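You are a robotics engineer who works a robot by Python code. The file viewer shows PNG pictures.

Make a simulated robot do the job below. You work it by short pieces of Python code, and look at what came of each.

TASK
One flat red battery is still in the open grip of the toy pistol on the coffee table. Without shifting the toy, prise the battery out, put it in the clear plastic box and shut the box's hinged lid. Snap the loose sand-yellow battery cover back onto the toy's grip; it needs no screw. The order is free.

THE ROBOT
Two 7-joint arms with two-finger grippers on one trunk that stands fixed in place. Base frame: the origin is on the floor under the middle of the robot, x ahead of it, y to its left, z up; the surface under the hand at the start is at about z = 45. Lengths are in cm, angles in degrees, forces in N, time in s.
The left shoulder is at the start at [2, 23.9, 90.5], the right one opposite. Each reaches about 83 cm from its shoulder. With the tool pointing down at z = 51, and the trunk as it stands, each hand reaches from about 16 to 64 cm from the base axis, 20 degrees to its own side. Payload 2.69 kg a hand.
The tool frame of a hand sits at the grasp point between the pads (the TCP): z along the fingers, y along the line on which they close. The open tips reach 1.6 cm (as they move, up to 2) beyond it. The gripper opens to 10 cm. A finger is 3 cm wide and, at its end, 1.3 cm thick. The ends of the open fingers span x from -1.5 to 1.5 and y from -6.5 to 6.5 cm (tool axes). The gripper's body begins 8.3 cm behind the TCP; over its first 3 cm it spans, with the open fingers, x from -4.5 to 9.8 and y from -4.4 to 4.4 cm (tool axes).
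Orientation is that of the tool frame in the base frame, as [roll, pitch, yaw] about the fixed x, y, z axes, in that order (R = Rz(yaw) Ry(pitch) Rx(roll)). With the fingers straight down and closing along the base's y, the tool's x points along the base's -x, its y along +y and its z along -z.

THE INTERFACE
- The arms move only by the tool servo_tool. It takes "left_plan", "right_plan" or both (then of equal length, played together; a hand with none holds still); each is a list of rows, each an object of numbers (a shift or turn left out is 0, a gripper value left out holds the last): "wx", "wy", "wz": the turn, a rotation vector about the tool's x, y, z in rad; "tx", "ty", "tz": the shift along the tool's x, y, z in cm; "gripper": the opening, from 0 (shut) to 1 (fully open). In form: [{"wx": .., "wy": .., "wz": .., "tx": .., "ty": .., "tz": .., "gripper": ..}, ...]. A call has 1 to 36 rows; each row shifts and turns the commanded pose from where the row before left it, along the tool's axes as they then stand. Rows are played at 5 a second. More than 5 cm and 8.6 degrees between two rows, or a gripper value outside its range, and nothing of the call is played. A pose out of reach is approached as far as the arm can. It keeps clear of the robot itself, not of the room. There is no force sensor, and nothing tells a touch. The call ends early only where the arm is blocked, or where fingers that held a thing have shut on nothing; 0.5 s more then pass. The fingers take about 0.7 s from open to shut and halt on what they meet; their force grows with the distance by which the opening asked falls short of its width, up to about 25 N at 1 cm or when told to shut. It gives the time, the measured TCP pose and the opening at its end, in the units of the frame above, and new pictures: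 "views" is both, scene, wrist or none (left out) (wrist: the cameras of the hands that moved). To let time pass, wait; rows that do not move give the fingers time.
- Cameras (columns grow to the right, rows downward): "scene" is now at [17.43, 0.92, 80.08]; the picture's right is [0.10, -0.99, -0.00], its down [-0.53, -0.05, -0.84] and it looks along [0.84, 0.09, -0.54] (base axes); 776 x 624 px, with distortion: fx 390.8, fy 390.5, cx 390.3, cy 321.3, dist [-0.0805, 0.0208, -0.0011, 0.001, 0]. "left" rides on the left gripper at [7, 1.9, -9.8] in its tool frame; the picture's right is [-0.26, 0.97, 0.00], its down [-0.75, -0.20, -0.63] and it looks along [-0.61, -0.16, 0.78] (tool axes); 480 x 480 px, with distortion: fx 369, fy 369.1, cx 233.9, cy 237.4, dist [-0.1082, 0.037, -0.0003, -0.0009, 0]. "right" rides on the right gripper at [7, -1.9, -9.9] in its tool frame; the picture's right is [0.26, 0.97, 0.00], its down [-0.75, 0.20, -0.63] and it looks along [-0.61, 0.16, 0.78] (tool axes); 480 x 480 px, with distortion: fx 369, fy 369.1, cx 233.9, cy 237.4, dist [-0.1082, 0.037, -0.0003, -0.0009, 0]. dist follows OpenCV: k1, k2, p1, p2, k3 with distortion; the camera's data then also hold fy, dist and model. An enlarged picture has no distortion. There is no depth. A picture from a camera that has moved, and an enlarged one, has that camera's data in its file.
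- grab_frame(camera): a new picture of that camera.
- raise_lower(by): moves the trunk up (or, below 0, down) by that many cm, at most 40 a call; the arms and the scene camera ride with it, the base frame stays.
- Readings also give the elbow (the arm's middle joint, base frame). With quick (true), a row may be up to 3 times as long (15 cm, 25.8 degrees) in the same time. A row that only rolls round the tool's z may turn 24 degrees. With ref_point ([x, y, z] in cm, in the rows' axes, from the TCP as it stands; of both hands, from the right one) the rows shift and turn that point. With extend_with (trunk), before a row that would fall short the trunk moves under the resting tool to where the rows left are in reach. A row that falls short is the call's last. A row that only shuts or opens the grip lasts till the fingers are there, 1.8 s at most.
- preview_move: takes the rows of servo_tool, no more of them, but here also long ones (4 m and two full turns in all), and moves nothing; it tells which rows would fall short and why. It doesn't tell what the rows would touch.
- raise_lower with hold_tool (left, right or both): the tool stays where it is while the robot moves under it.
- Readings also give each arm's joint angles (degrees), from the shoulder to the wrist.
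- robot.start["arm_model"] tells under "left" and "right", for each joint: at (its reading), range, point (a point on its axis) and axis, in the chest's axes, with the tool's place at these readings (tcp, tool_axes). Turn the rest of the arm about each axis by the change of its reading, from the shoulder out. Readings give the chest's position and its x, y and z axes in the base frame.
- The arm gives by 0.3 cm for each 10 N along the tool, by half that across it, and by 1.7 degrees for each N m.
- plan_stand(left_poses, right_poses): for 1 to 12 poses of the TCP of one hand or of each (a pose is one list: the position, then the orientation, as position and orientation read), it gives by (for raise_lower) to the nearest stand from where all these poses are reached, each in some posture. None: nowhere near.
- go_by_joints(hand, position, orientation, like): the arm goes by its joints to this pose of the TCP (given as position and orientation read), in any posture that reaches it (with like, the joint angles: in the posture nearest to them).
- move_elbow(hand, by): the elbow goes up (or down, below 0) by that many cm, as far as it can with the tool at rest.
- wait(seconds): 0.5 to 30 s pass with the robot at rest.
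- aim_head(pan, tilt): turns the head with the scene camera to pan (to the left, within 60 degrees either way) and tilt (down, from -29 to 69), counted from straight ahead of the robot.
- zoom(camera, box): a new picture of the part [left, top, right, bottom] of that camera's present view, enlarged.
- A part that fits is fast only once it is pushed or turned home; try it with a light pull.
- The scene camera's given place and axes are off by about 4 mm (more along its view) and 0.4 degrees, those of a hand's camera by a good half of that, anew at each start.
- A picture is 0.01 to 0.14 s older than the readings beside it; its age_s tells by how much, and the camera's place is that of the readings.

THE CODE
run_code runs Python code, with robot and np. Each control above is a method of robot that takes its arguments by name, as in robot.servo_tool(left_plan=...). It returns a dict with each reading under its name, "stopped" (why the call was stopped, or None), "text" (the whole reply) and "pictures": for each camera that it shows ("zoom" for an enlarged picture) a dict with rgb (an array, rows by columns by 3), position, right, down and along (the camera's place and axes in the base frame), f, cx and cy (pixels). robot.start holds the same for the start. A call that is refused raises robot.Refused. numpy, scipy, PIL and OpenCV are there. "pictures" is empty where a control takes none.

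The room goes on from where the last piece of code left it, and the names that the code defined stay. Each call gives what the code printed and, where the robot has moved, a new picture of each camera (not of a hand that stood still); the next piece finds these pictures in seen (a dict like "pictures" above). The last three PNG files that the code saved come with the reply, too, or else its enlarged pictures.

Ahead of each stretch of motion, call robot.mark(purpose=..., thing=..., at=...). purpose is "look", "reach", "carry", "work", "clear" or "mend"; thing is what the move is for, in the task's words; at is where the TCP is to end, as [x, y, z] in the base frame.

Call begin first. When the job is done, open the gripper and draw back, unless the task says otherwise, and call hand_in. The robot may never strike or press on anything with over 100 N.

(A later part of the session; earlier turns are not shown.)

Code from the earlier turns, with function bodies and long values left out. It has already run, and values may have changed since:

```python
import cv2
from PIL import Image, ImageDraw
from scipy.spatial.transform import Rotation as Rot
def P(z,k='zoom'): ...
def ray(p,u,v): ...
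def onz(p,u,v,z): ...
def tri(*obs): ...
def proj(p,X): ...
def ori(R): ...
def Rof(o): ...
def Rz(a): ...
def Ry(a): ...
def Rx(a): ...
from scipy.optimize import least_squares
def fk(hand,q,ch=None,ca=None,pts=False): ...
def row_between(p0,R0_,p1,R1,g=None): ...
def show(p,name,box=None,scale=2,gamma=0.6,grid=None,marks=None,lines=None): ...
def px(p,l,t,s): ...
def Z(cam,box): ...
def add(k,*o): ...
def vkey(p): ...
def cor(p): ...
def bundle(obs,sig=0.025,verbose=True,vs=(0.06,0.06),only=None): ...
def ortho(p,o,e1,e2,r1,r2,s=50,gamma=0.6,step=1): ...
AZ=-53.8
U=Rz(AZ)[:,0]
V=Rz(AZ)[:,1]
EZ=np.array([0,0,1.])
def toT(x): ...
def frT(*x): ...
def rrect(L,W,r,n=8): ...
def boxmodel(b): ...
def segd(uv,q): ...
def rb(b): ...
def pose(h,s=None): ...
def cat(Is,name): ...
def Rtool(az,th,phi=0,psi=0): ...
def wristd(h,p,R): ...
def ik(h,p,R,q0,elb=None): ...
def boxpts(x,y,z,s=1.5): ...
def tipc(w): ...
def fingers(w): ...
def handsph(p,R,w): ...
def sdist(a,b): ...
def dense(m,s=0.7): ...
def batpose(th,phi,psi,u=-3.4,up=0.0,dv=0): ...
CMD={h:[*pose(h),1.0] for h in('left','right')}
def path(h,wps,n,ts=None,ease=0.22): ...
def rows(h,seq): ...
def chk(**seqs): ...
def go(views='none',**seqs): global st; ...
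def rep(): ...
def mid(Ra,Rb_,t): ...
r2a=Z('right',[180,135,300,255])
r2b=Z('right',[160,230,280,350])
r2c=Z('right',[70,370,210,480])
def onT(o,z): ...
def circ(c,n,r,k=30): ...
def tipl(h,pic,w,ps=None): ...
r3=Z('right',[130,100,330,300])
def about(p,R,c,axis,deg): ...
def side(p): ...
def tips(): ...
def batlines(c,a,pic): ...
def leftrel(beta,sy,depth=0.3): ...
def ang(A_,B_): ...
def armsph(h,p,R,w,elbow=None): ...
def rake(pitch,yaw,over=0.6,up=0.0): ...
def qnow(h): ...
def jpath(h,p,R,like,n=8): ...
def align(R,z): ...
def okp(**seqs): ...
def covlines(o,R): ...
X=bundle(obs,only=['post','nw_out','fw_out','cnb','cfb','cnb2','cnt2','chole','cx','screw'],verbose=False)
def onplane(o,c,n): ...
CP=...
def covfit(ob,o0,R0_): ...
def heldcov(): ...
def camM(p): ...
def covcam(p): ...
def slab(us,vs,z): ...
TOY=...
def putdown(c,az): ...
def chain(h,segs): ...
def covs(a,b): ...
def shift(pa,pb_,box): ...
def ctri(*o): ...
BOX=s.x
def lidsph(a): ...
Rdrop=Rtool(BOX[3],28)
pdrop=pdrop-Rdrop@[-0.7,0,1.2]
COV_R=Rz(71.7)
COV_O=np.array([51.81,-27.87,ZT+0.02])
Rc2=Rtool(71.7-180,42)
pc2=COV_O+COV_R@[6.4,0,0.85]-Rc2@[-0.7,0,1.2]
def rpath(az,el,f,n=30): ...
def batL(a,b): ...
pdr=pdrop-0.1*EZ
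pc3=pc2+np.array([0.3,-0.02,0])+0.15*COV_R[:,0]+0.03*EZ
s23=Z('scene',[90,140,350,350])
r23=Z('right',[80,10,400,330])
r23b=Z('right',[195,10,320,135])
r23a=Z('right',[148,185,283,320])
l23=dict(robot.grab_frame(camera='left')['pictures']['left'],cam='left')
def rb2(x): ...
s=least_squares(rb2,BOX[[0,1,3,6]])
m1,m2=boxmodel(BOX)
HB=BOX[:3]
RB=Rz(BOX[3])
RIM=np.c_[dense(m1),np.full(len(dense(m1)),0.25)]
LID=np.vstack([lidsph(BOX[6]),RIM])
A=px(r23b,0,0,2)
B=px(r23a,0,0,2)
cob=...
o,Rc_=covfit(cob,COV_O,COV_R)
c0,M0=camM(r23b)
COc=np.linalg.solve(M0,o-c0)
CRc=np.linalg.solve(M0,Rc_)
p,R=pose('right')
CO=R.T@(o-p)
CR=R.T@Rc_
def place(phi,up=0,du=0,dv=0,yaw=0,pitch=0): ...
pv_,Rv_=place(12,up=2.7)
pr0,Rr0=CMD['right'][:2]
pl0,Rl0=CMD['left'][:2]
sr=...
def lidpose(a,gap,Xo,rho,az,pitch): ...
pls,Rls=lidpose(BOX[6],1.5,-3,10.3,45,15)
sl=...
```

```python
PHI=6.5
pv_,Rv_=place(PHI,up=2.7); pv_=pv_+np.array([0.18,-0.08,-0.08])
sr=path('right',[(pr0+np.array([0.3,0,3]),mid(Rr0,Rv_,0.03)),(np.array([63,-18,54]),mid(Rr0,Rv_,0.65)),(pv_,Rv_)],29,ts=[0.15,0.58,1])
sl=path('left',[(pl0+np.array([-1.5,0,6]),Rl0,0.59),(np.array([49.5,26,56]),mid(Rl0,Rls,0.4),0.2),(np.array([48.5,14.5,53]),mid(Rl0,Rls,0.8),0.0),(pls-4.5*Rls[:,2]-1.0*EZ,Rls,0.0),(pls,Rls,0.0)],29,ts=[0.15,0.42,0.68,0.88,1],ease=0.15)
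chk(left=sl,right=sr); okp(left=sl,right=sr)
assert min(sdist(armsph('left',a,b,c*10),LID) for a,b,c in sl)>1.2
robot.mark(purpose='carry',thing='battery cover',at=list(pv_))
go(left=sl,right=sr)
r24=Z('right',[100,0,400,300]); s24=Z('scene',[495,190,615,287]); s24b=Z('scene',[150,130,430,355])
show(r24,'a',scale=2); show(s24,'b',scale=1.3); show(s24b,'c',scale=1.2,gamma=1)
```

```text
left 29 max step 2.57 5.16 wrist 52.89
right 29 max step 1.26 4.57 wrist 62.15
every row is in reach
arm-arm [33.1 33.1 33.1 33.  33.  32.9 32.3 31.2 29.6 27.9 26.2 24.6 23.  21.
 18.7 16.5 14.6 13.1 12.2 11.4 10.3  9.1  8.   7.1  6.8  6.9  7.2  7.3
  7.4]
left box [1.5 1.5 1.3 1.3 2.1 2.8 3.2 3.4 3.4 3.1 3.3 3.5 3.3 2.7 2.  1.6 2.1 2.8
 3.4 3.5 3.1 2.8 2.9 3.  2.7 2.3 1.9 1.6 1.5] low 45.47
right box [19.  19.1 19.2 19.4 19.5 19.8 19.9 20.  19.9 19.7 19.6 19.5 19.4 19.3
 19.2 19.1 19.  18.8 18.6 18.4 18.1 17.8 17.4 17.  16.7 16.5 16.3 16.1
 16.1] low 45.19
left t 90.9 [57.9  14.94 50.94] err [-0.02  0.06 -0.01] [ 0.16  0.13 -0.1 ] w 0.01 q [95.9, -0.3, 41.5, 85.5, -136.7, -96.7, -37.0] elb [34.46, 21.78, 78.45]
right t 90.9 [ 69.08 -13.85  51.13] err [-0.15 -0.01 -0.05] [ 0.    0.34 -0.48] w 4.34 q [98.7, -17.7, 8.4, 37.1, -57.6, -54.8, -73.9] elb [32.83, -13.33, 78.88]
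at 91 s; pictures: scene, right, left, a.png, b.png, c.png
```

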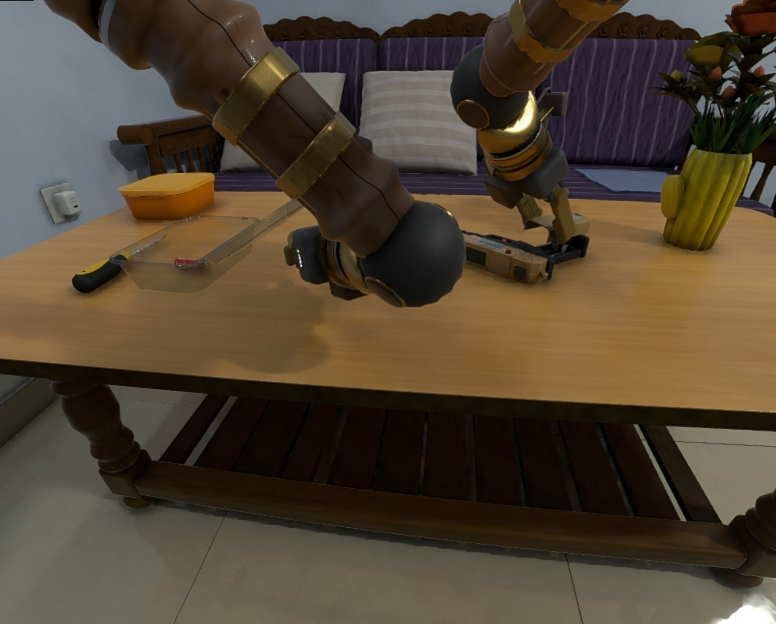

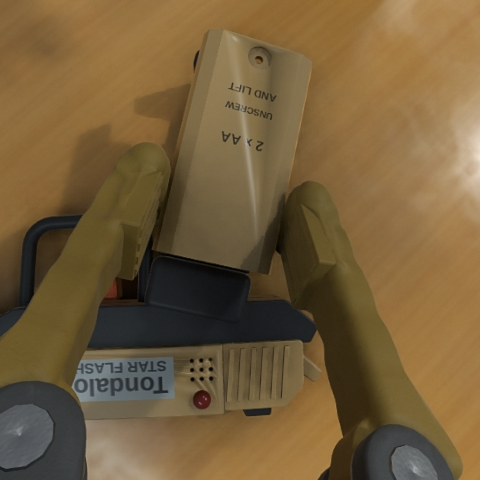

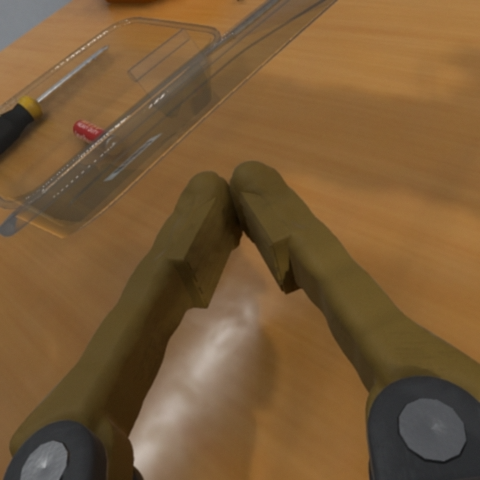

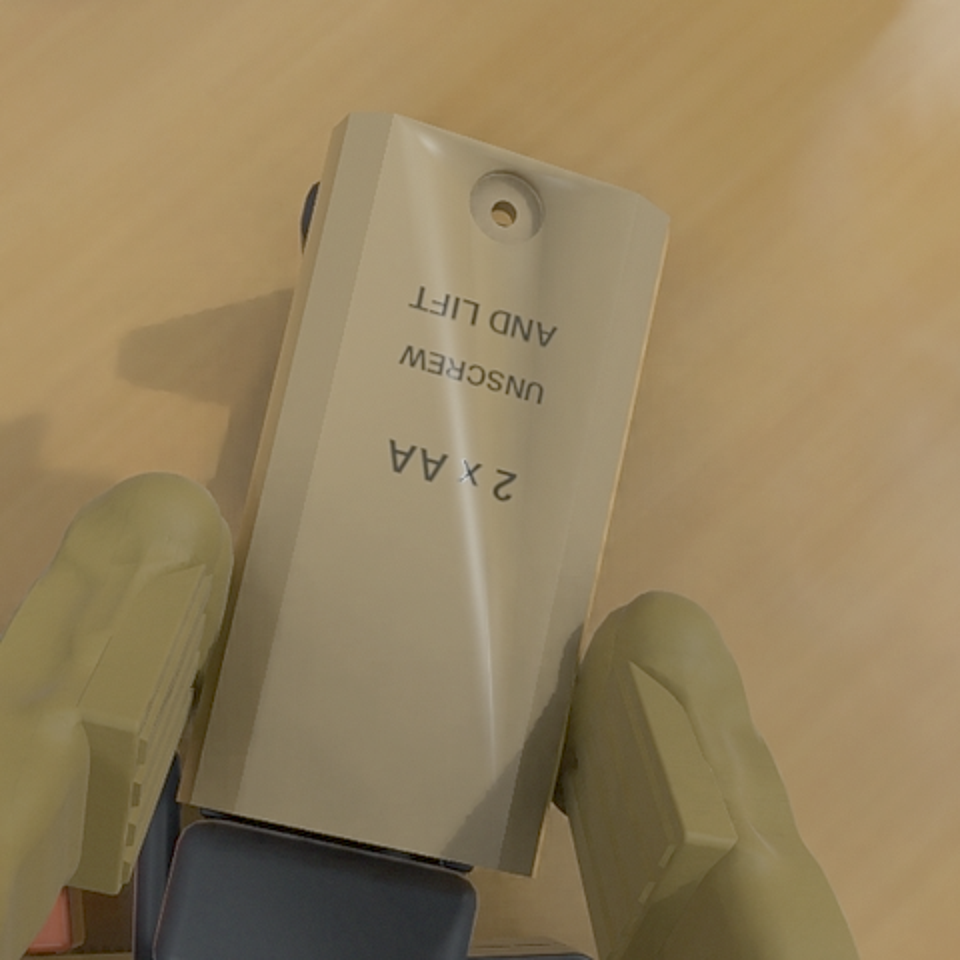

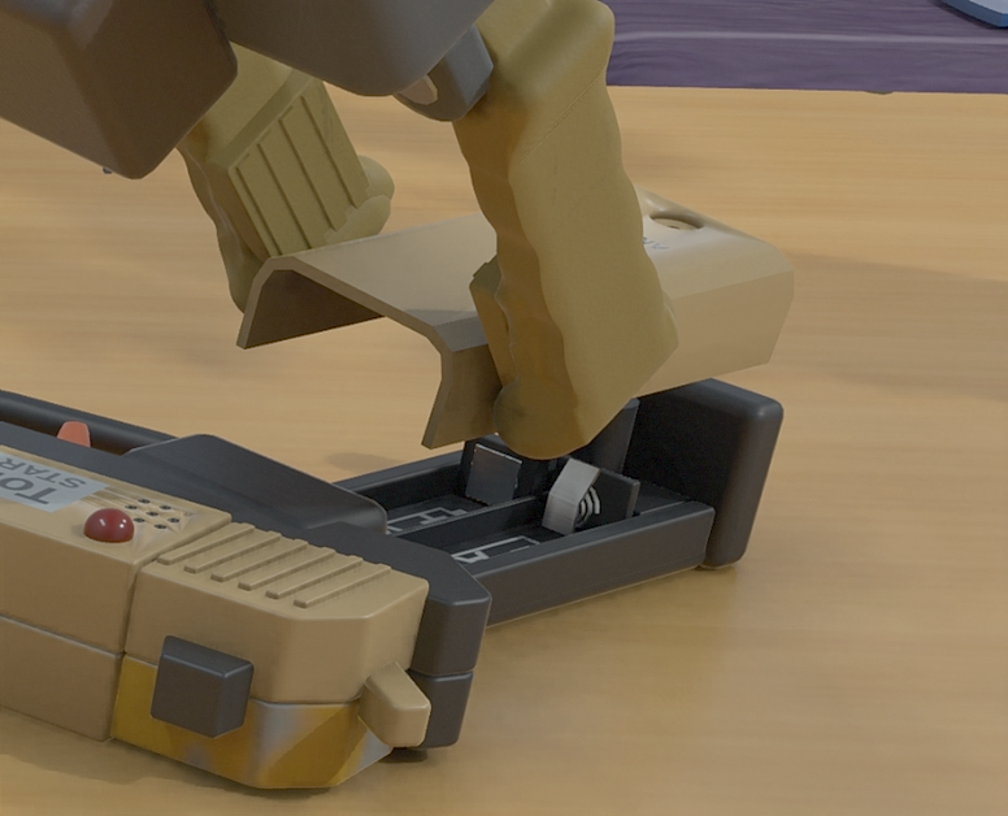

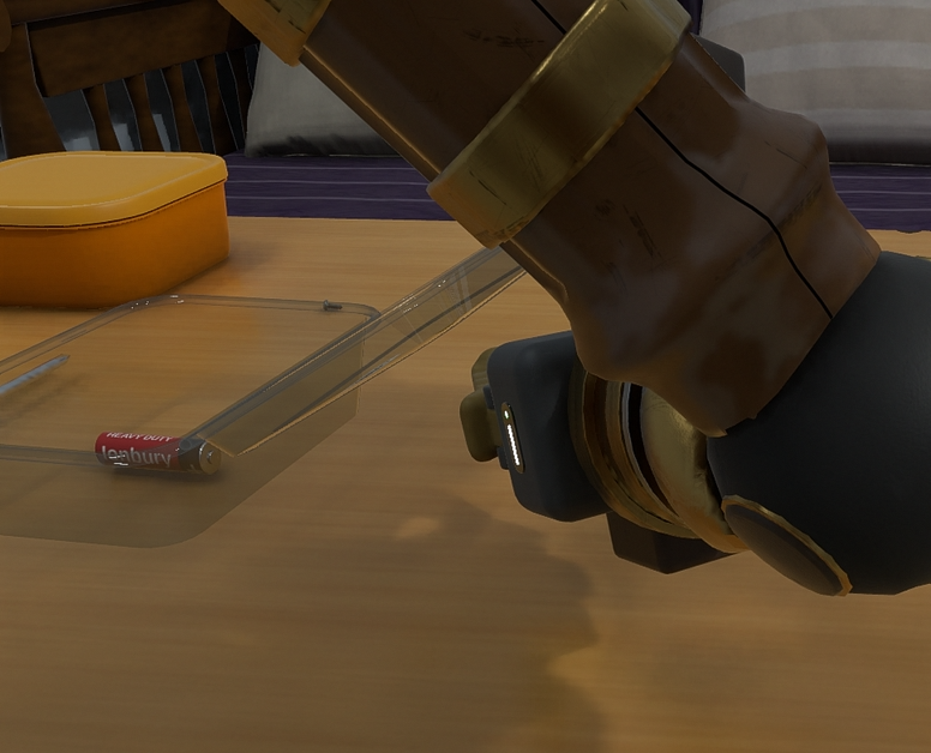

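```python
r24a=Z('right',[140,200,280,340]); r24s=Z('right',[70,300,230,460]); s24z=Z('scene',[512,200,596,268])
show(r24a,'a',scale=2.2,gamma=0.45,grid=50)
I1=Image.fromarray(r24s['rgb']).resize((720,720),Image.BICUBIC); I2=Image.fromarray(r2c['rgb']).resize((720,720),Image.BICUBIC); cat([I1,I2],'b')
show(s24z,'c',scale=1.6,grid=50)
```

```text
at 91 s; pictures: a.png, b.png, c.png
```

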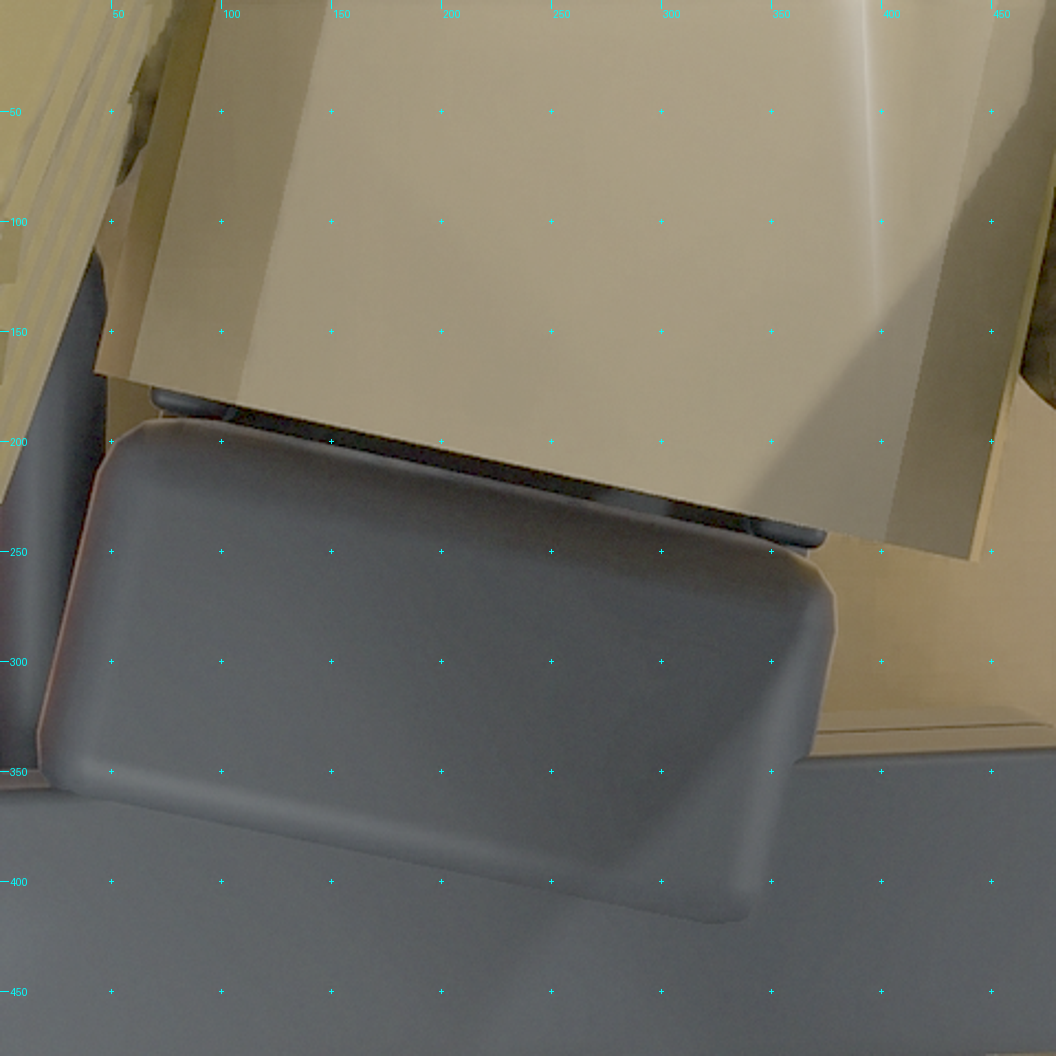

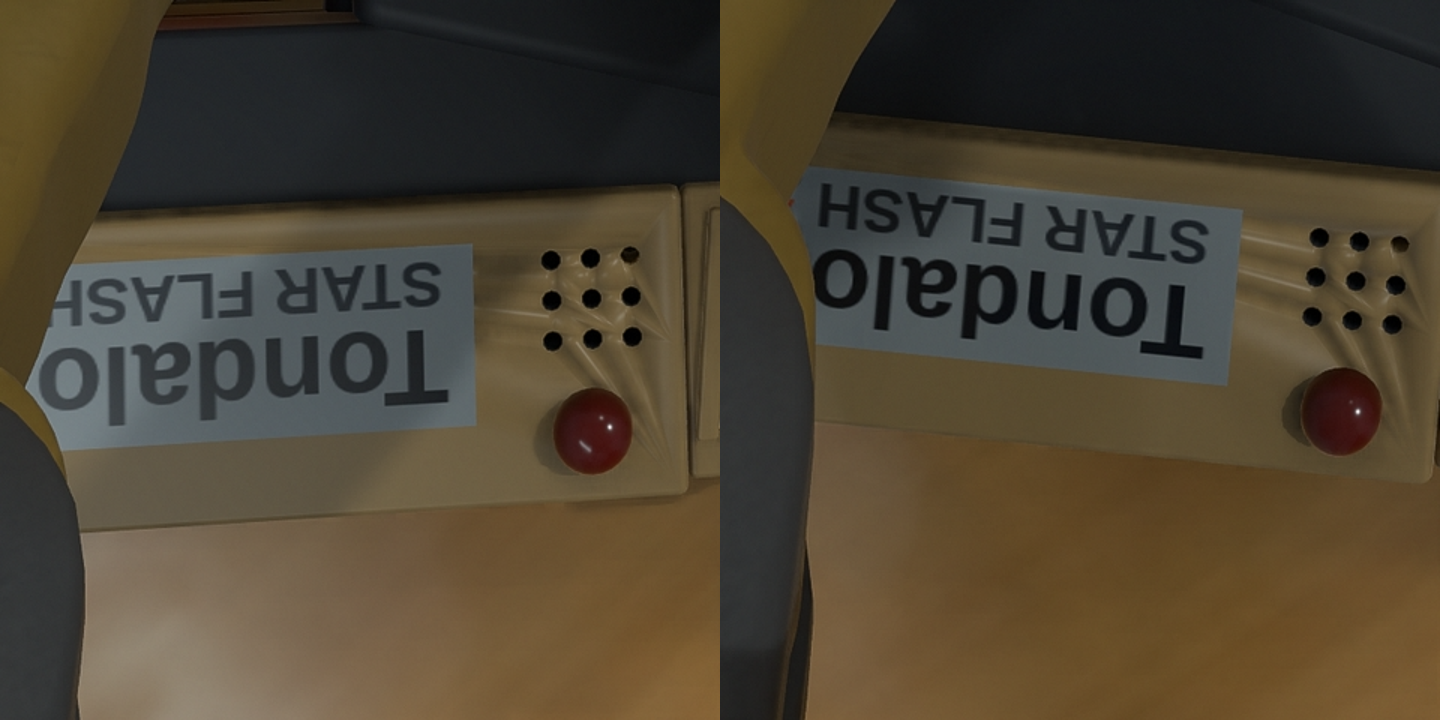

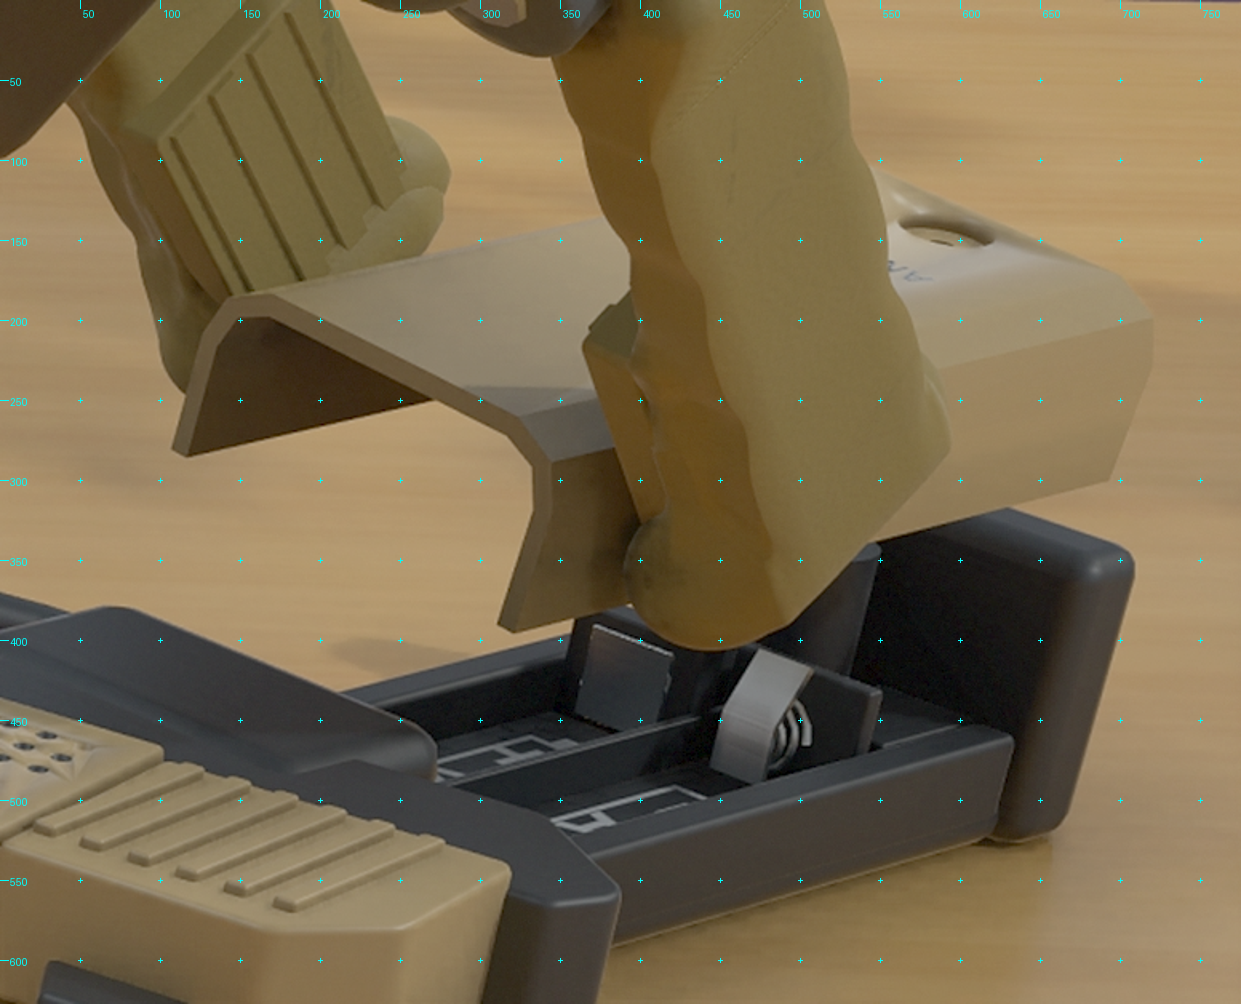

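```python
A=px(r2a,0,0,2.2);B=px(r2b,0,0,2.2);C=px(r2c,-480,0,1.5)
T0=np.array([X['post'][0],X['post'][1],X['post'][2]-1.48])
TP={k:toT(X[k]) for k in ['post','nw_out','fw_out','ew_out_near','ew_in_near','fcorner','st3','st4','e2_in','fplus']}
TP['fwA']=onT(B(93,593),0); TP['nwA']=onT(B(790,833),0)
print(onT(A(380,74),0),onT(px(r3,0,0,2)(908,201),0),onT(px(r3,0,0,2)(438,41),0))
zs=(TP['st3'][2]+TP['st4'][2])/2
for k,q in [('st3',(1243,210)),('st4',(1227,385)),('h0',(1356,281)),('h1',(1400,245)),('H',(837,205))]:
    print(k,TP.get(k)); TP[k]=onT(C(*q),zs)
for k in TP: print(k,TP[k])
def relfit(tob,cob_,o0,R0_):
    views=sorted({vkey(o[0]) for k,o in tob+cob_})
    def r(x):
        R=Rot.from_rotvec(np.radians(x[3:6])).as_matrix()@R0_; out=[]
        for W,(p,u,v) in [(frT(*TP[k]),o) for k,o in tob]+[(o0+x[:3]+R@CP[k],o) for k,o in cob_]:
            j=6+6*views.index(vkey(p)); c=frT(-5,0,0); W=c+Rot.from_rotvec(np.radians(x[j+3:j+6])).apply(W-c)+x[j:j+3]
            out+=list((proj(cor(p),W)[0]-[u,v])/p['f']*np.linalg.norm(W-p['position'])/(0.015 if p['cam']=='right' else 0.03))
        return np.r_[out,x[6:]/np.tile([.2,.2,.15,.2,.2,.4],len(views))]
    s=least_squares(r,np.zeros(6+6*len(views))); print('res',np.abs(s.fun).max().round(1),s.x[6:].reshape(-1,6))
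    o=o0+s.x[:3]; R=Rot.from_rotvec(np.radians(s.x[3:6])).as_matrix()@R0_
    for k in('Lb','Rb','ALb','ARb','hole'): print(k,toT(o+R@CP[k]))
    print('roll,pitch,yaw',Rot.from_matrix(Rz(AZ).T@R@Rz(180)).as_euler('xyz',degrees=True)); return o,R
r24b=Z('right',[195,10,320,135]); r24a2=Z('right',[148,185,283,320]); print(shift(r23b,r24b,[110,270,320,440]))
A=px(r24a,0,0,2.2);B=px(r24s,0,0,1.5);C=px(s24z,0,0,1.6)
tob=[('fwA',A(149,406)),('nwA',A(824,551)),('st3',B(472,243)),('st4',B(476,425)),('h0',B(591,298)),('h1',B(630,255)),('nw_out',C(1012,739)),('ew_out_near',C(881,689)),('fcorner',C(682,786))]
cob2=[(k,(r24b,)+o[1:]) for k,o in cob[:6]]+[('ARs',A(94,372)),('ARc',A(130,379)),('ARt',A(237,402)),('ALt',A(885,542)),('ALc',A(970,560)),('ALs',A(979,562)),('ALb',C(514,633)),('ARb',C(171,449)),('ALc',C(552,461)),('ALt',C(521,417)),('Lb',C(1109,480)),('Lc',C(1152,314))]
o,Rc_=relfit(tob,cob2,*covcam(r24a))
```

```text
[0.68 2.15 0.  ] [ 0.63 -2.12  0.  ] [0.66 2.13 0.  ]
st3 [-11.45   0.54   1.91]
st4 [-13.12   0.13   1.91]
h0 None
h1 None
H None
post [0.   0.   1.48]
nw_out [ 0.62 -2.12  0.02]
fw_out [ 0.66  2.13 -0.04]
ew_out_near [-0.9  -1.6   0.64]
ew_in_near [-1.06 -1.59  0.63]
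fcorner [-2.01 -0.39 -0.55]
st3 [-11.53   0.47   1.91]
st4 [-13.18   0.07   1.91]
e2_in [-6.67 -1.58  0.65]
fplus [-5.34 -0.85 -0.51]
fwA [-7.58  2.15  0.  ]
nwA [-7.57 -2.13  0.  ]
h0 [-11.82  -0.76   1.91]
h1 [-11.35  -1.04   1.91]
H [-12.78   4.14   1.91]
(array([-0.12,  0.08]), 0.65)
res 1.8 [[-0.03 -0.01  0.15  0.03 -0.01 -0.3 ]
 [ 0.   -0.01 -0.03 -0.14 -0.03 -0.27]]
Lb [ 0.7  -2.3   2.74]
Rb [0.72 1.97 3.19]
ALb [-7.45 -2.26  2.72]
ARb [-7.43  2.    3.17]
hole [ 0.05 -0.33  4.57]
roll,pitch,yaw [ 6.02 -0.1  -0.25]
at 91 s; pictures: 383_zoom.png, 384_zoom.png
```

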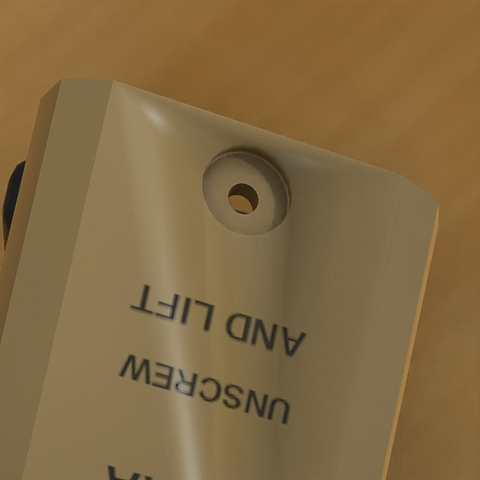

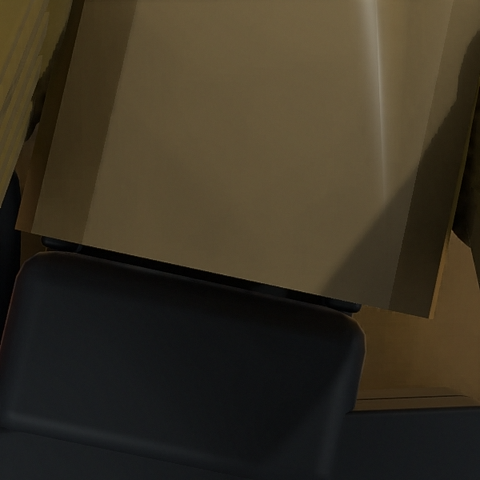

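```python
p0,R0c=CMD['right'][:2]
p1,R1=about(p0,R0c,frT(-3.4,0,3),EZ,0.2); p1=p1-0.075*U+0.14*V-0.7*EZ
robot.mark(purpose='carry',thing='battery cover',at=list(p1-2*EZ))
go(right=path('right',[(p1,R1)],3,ease=0))
r25a=Z('right',[140,200,280,340]); r25s=Z('right',[70,300,230,460]); s25=Z('scene',[512,200,596,268])
show(r25a,'a',scale=2.2,gamma=0.45,grid=50); show(r25s,'b',scale=1.5,gamma=1); show(s25,'c',scale=1.6,grid=50)
```

```text
left t 91.9 [57.89 14.96 50.93] err [-0.03  0.08 -0.02] [ 0.1   0.21 -0.1 ] w 0.01 q [95.9, -0.2, 41.5, 85.6, -136.8, -96.7, -37.0] elb [34.39, 22.06, 78.46]
right t 91.9 [ 69.09 -13.65  50.59] err [-0.2   0.05  0.11] [-0.08  0.46 -0.32] w 4.34 q [97.5, -17.9, 8.3, 35.9, -57.7, -54.8, -74.3] elb [32.64, -13.74, 78.17]
at 92 s; pictures: scene, right, a.png, b.png, c.png
```

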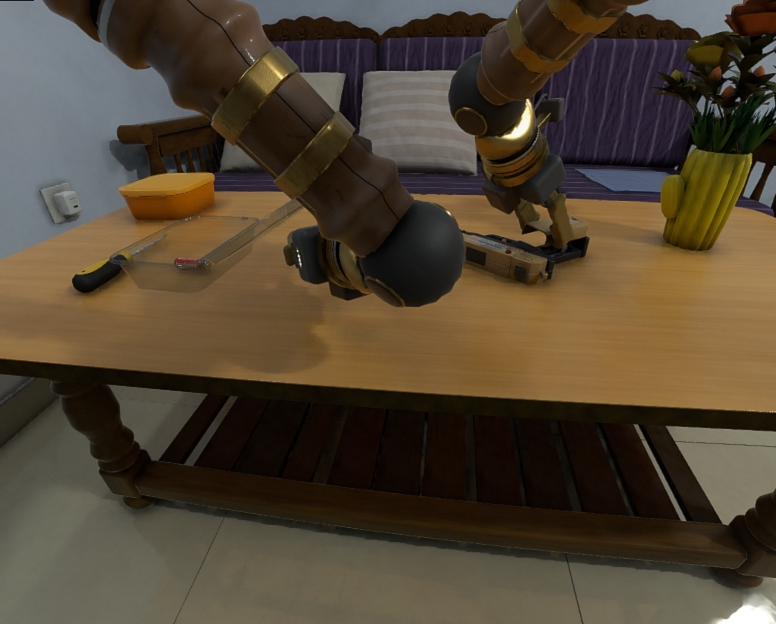

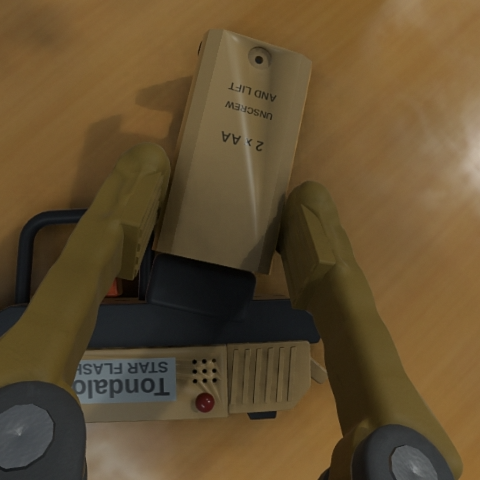

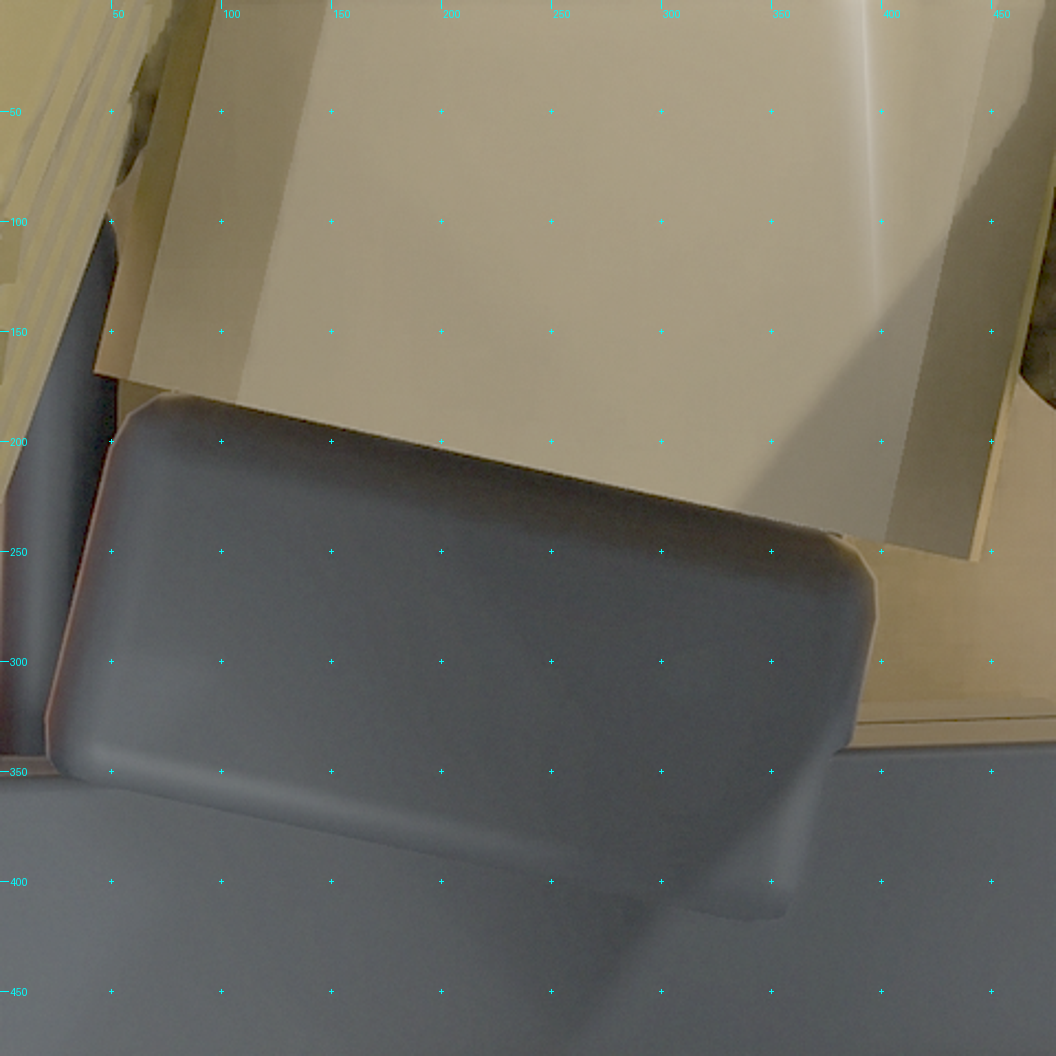

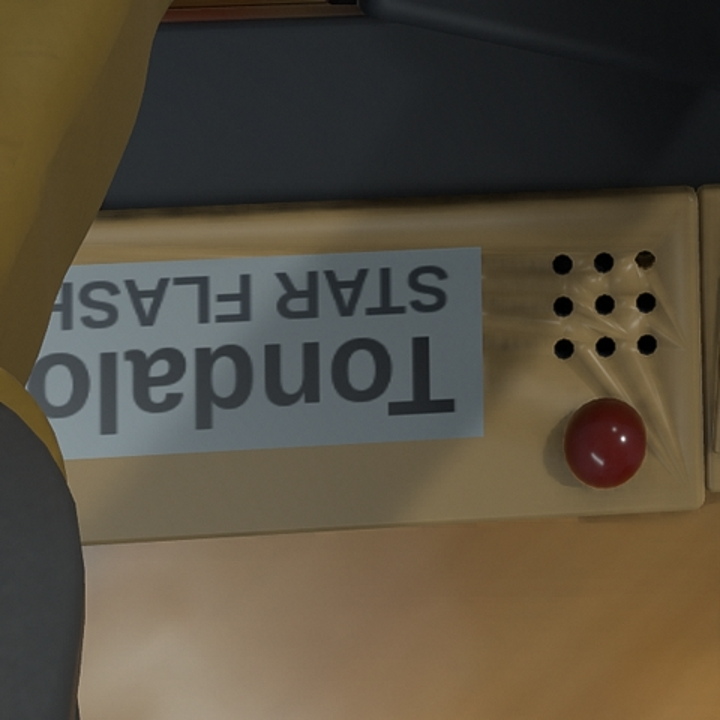

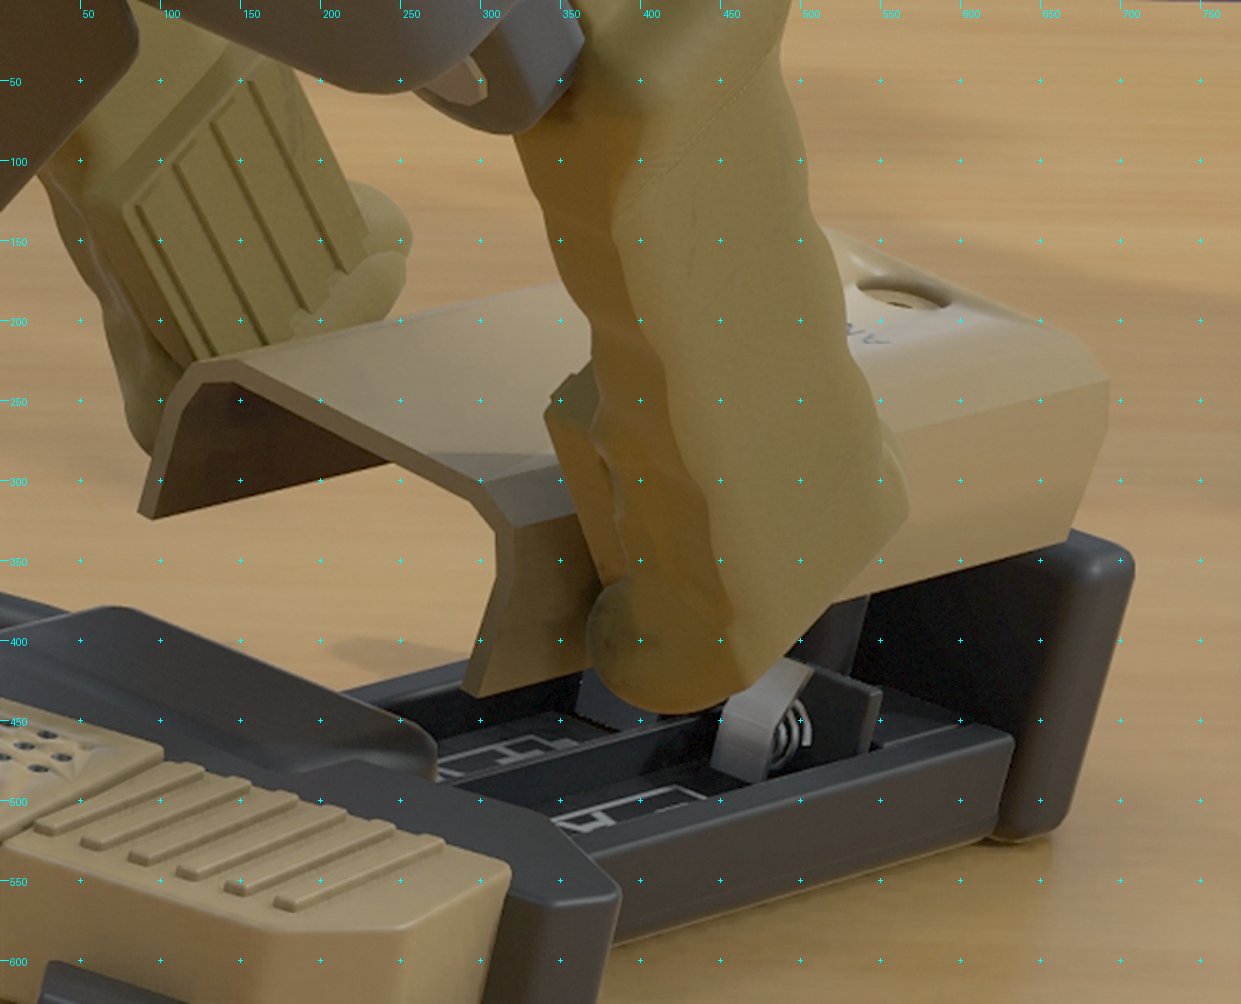

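```python
def covR(pa,pb_=None):
    """cover corners in the hand camera (it has not moved in the hand)"""
    q=dict(pa); q.update({k:r23b[k] for k in('f','cx','cy')}); A=px(pa,0,0,2.2)
    return [(k,(q,)+o[1:]) for k,o in cob[:6]]+[('ARs',A(94,372)),('ARc',A(130,379)),('ARt',A(237,402)),('ALt',A(885,542)),('ALc',A(970,560)),('ALs',A(979,562))]
B=px(r25s,0,0,1.5);C=px(s25,0,0,1.6)
tob=[('st3',B(481,247)),('st4',B(484,436)),('h0',B(604,304)),('h1',B(645,260)),('nw_out',C(1012,739)),('ew_out_near',C(881,689)),('fcorner',C(682,786))]
cob2=covR(r25a)+[('ALb',C(478,699)),('ARb',C(138,512)),('ALc',C(514,527)),('ALt',C(483,482)),('Lb',C(1067,541)),('Lc',C(1109,377))]
o,Rc_=relfit(tob,cob2,*covcam(r25a))
print('camera in cover frame',-CRc.T@COc)
A=px(r24a,0,0,2.2); oo,RR_=covcam(r24a)
for q in[(300,437),(700,528)]:
    print('block edge before, cover frame',RR_.T@(onz(cor(r24a),*A(*q)[1:],oo[2]-2.96+1.45)-oo))
```

```text
res 1.8 [[ 0.03 -0.04  0.05  0.05 -0.   -0.27]
 [-0.02  0.   -0.01 -0.11  0.03 -0.23]]
Lb [ 0.54 -2.15  2.09]
Rb [0.54 2.12 2.53]
ALb [-7.61 -2.15  2.08]
ARb [-7.61  2.12  2.53]
hole [-0.11 -0.18  3.92]
roll,pitch,yaw [ 5.93 -0.03 -0.02]
camera in cover frame [ 8.13 -1.62 14.06]
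block edge before, cover frame [ 8.27 -1.07 -1.64]
block edge before, cover frame [ 8.3   1.24 -1.4 ]
at 92 s; pictures: none, as the robot has not moved
```

```python
p0,R0c=CMD['right'][:2]; g=CMD['right'][2]
go(right=[(p0+0.075*U-0.05*EZ,R0c,g),(p0+0.075*U-0.15*EZ,R0c,g),(p0+0.08*U-0.3*EZ,R0c,g),(p0+0.08*U-0.42*EZ,R0c,g)])
def track(pa,pb_,o,half=14,srch=110):
    g=lambda p:cv2.cvtColor(p['rgb'],cv2.COLOR_RGB2GRAY).astype(np.float32)
    _,u,v=o; T=cv2.getRectSubPix(g(pa),(2*half+1,2*half+1),(float(u),float(v))); S_=cv2.getRectSubPix(g(pb_),(2*(half+srch)+1,)*2,(float(u),float(v)))
    m=cv2.matchTemplate(S_,T,cv2.TM_CCOEFF_NORMED); _,c,_,(x,y)=cv2.minMaxLoc(m[1:-1,1:-1]); x+=1;y+=1
    sp=lambda a,b,c_:0.5*(a-c_)/(a-2*b+c_)
    if c<0.8: print('weak',c,(u,v))
    return (pb_,u+x-srch+sp(*m[y,x-1:x+2]),v+y-srch+sp(*m[y-1:y+2,x]))
tob25,cob25=tob,cob2
def measure(scene_keys=('ARb','ALc','ALt','Lc')):
    ra=Z('right',[140,200,280,340]); rs=Z('right',[70,300,230,460]); ss=Z('scene',[512,200,596,268])
    t=[(k,track(o[0],rs if o[0]['cam']=='right' else ss,o,half=(34 if k=='h0' else 14),srch=(70 if o[0]['cam']=='right' else 15))) for k,o in tob25 if k in('st3','st4','h0')]
    c=covR(ra)
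    show(ra,'a',scale=2,gamma=0.45); show(ss,'b',scale=1.5)
    return relfit(t,c,*covcam(ra)),ra,rs,ss
_=measure()
```

```text
left t 93.1 [57.88 14.96 50.93] err [-0.04  0.08 -0.02] [ 0.1   0.21 -0.1 ] w 0.01 q [95.9, -0.2, 41.5, 85.6, -136.8, -96.7, -37.0] elb [34.39, 22.06, 78.46]
right t 93.1 [ 68.99 -13.79  50.14] err [-0.35 -0.03  0.08] [-0.21  0.3  -0.15] w 4.34 q [96.9, -17.9, 8.0, 35.7, -57.8, -54.4, -73.9] elb [32.71, -13.73, 78.18]
res 13.0 [[0.19 0.26 0.3  0.08 0.1  3.36]]
Lb [ 0.37 -2.93  1.33]
Rb [0.64 1.33 1.78]
ALb [-7.76 -2.42  1.31]
ARb [-7.5   1.84  1.76]
hole [-0.16 -0.93  3.16]
roll,pitch,yaw [ 6.08 -0.16 -3.62]
at 93 s; pictures: scene, right, a.png, b.png
```

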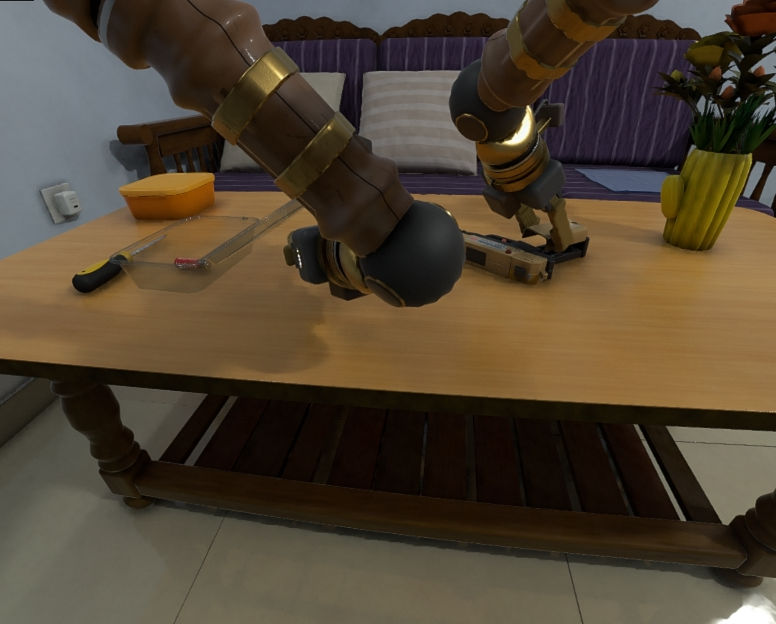

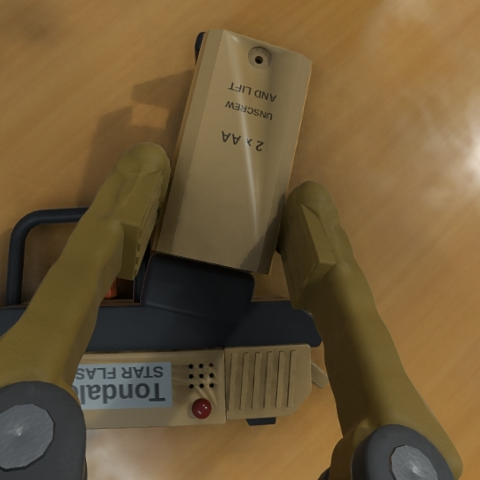

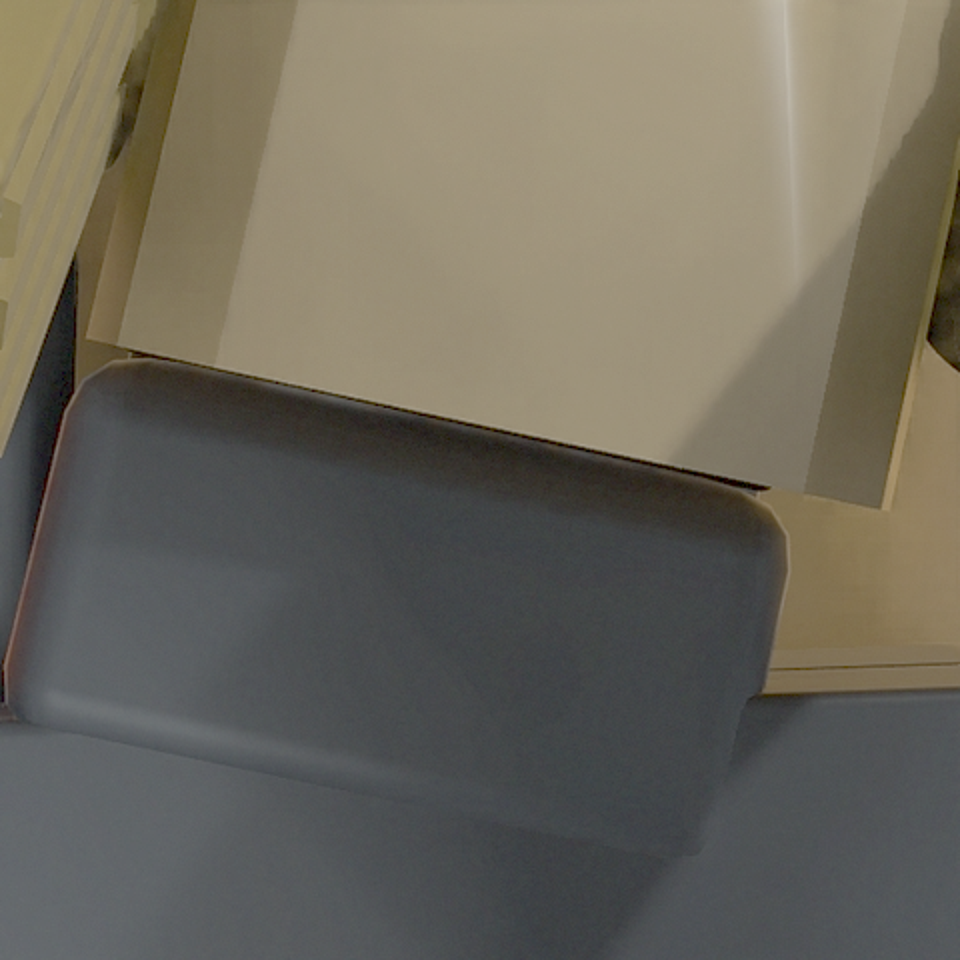

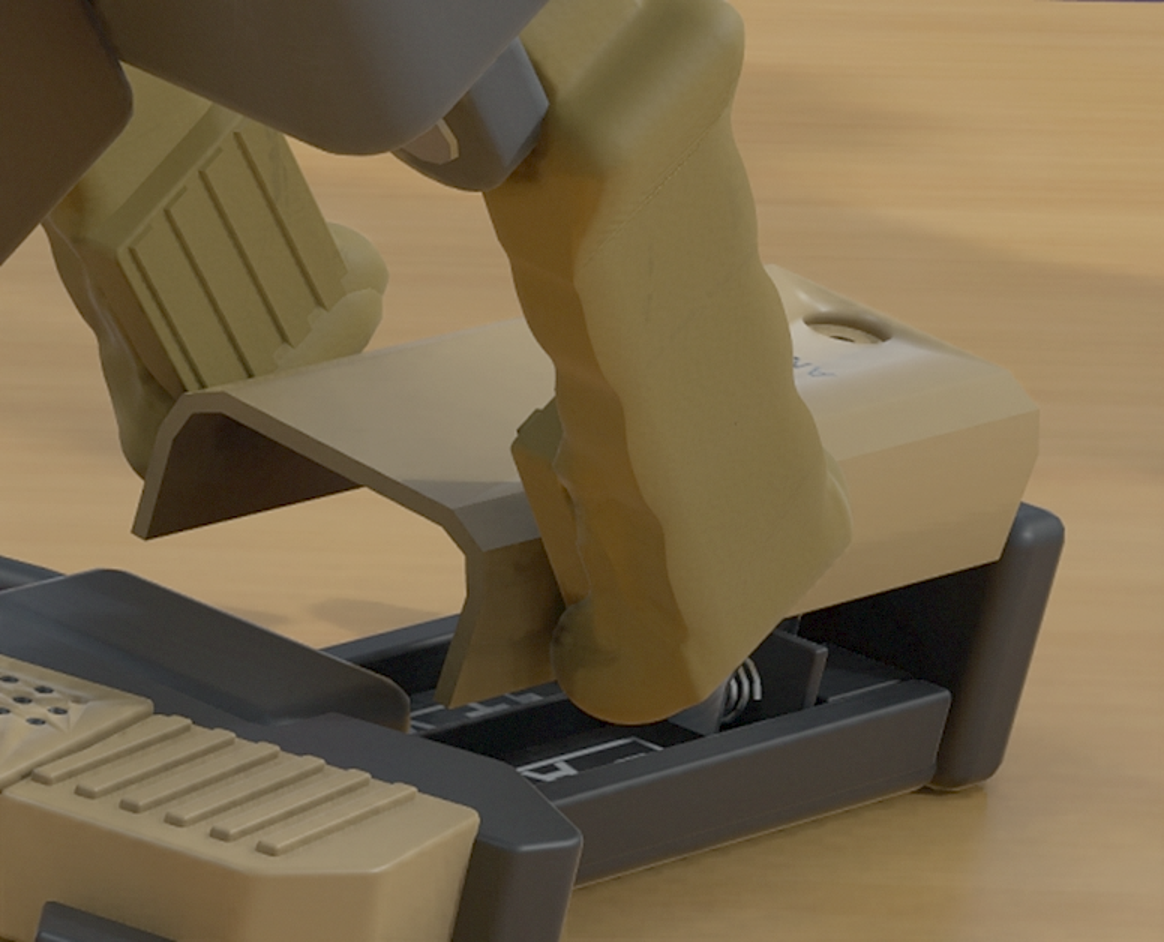

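```python
_,ra,rs,ss=_
def fit2(ra,rs,ss,sc):
    t=[(k,track(o[0],rs,o,srch=70)) for k,o in tob25 if k in('st3','st4')]+[(k,track(o[0],ss,o,half=10,srch=14)) for k,o in tob25 if k in('nw_out',)]
    o=dict(tob25)['h1']; d=np.array(t[0][1][1:])-dict(tob25)['st3'][1:]
    print([(k,np.round(o[1:],1)) for k,o in t])
    return relfit(t,covR(ra)+sc,*covcam(ra))
C=px(ss,0,0,1.5)
o,Rc_=fit2(ra,rs,ss,[('ALb',C(451,709)),('ARb',C(131,533)),('ALc',C(485,549)),('ALt',C(456,507)),('Lb',C(1000,560)),('Lc',C(1039,407))])
show(rs,'a',scale=1.5,gamma=1)
```

```text
[('st3', array([307.5, 176.9], dtype=float32)), ('st4', array([335.8, 318.7], dtype=float32)), ('nw_out', array([631.8, 461.6], dtype=float32))]
res 11.6 [[-0.1   0.1   0.13  0.44  0.16  1.21]
 [-0.03 -0.03  0.01  0.09  0.2   0.89]]
Lb [ 0.51 -2.39  1.55]
Rb [0.61 1.88 1.98]
ALb [-7.64 -2.18  1.52]
ARb [-7.53  2.08  1.96]
hole [-0.1  -0.4   3.38]
roll,pitch,yaw [ 5.81 -0.19 -1.46]
at 93 s; pictures: a.png
```

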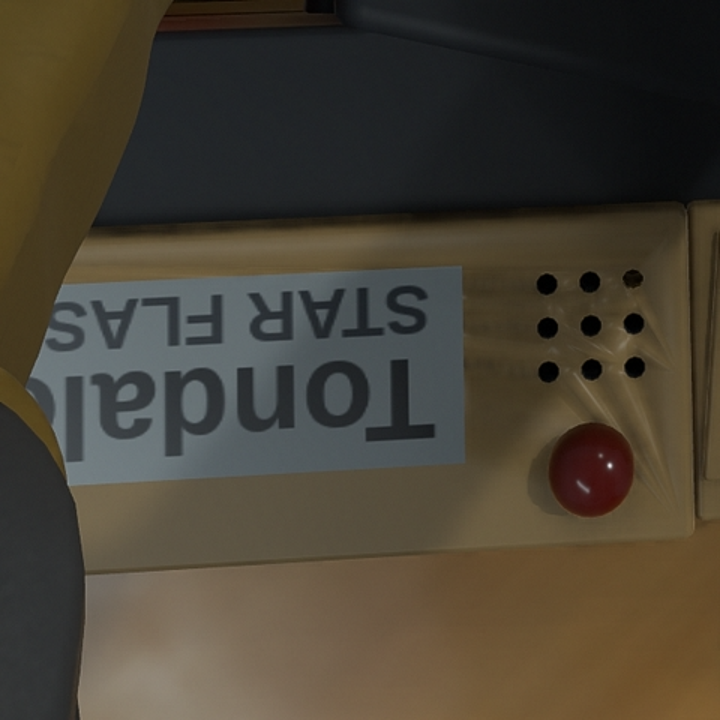

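```python
B=px(rs,0,0,1.5)
t=[('st3',B(462,266)),('st4',B(465,463)),('h0',B(591,325)),('h1',B(633,279)),('nw_out',C(949,693)),('ew_out_near',C(827,647)),('fcorner',C(639,738))]
o,Rc_=relfit(t,covR(ra)+[('ALb',C(451,709)),('ARb',C(131,533)),('ALc',C(485,549)),('ALt',C(456,507)),('Lb',C(1000,560)),('Lc',C(1039,407))],*covcam(ra))
print(wristd('right',CMD['right'][0]-1.7*EZ+0.1*V,CMD['right'][1]))
```

```text
res 1.5 [[-0.09  0.1   0.07  0.03 -0.05 -0.23]
 [-0.07  0.01  0.01 -0.07  0.08 -0.13]]
Lb [ 0.58 -2.27  1.56]
Rb [0.58 2.   2.  ]
ALb [-7.57 -2.26  1.56]
ARb [-7.57  2.01  2.  ]
hole [-0.07 -0.3   3.39]
roll,pitch,yaw [ 5.88  0.02 -0.04]
62.89681959893237
at 93 s; pictures: none, as the robot has not moved
```

```python
p0,R0c=CMD['right'][:2]
sr=path('right',[(p0+0.02*U+0.09*V-1.25*EZ,R0c)],6); okp(right=sr); go(right=sr)
def looks():
    global ra,rs,ss
    ra=Z('right',[140,200,280,340]); rs=Z('right',[70,320,230,480]); ss=Z('scene',[512,210,596,278])
    show(ra,'a',scale=2.2,gamma=0.45); show(rs,'b',scale=1.5,gamma=1); show(ss,'c',scale=1.5)
looks()
```

```text
left t 94.9 [57.89 14.96 50.94] err [-0.03  0.08 -0.01] [ 0.1   0.21 -0.1 ] w 0.01 q [95.9, -0.2, 41.5, 85.6, -136.8, -96.7, -37.0] elb [34.39, 22.06, 78.46]
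right t 94.9 [ 69.27 -13.68  48.89] err [-0.15  0.05  0.08] [-0.21  0.3  -0.15] w 4.34 q [93.4, -17.9, 7.6, 31.1, -57.9, -55.2, -75.3] elb [32.67, -13.55, 76.24]
at 95 s; pictures: scene, right, a.png, b.png, c.png
```

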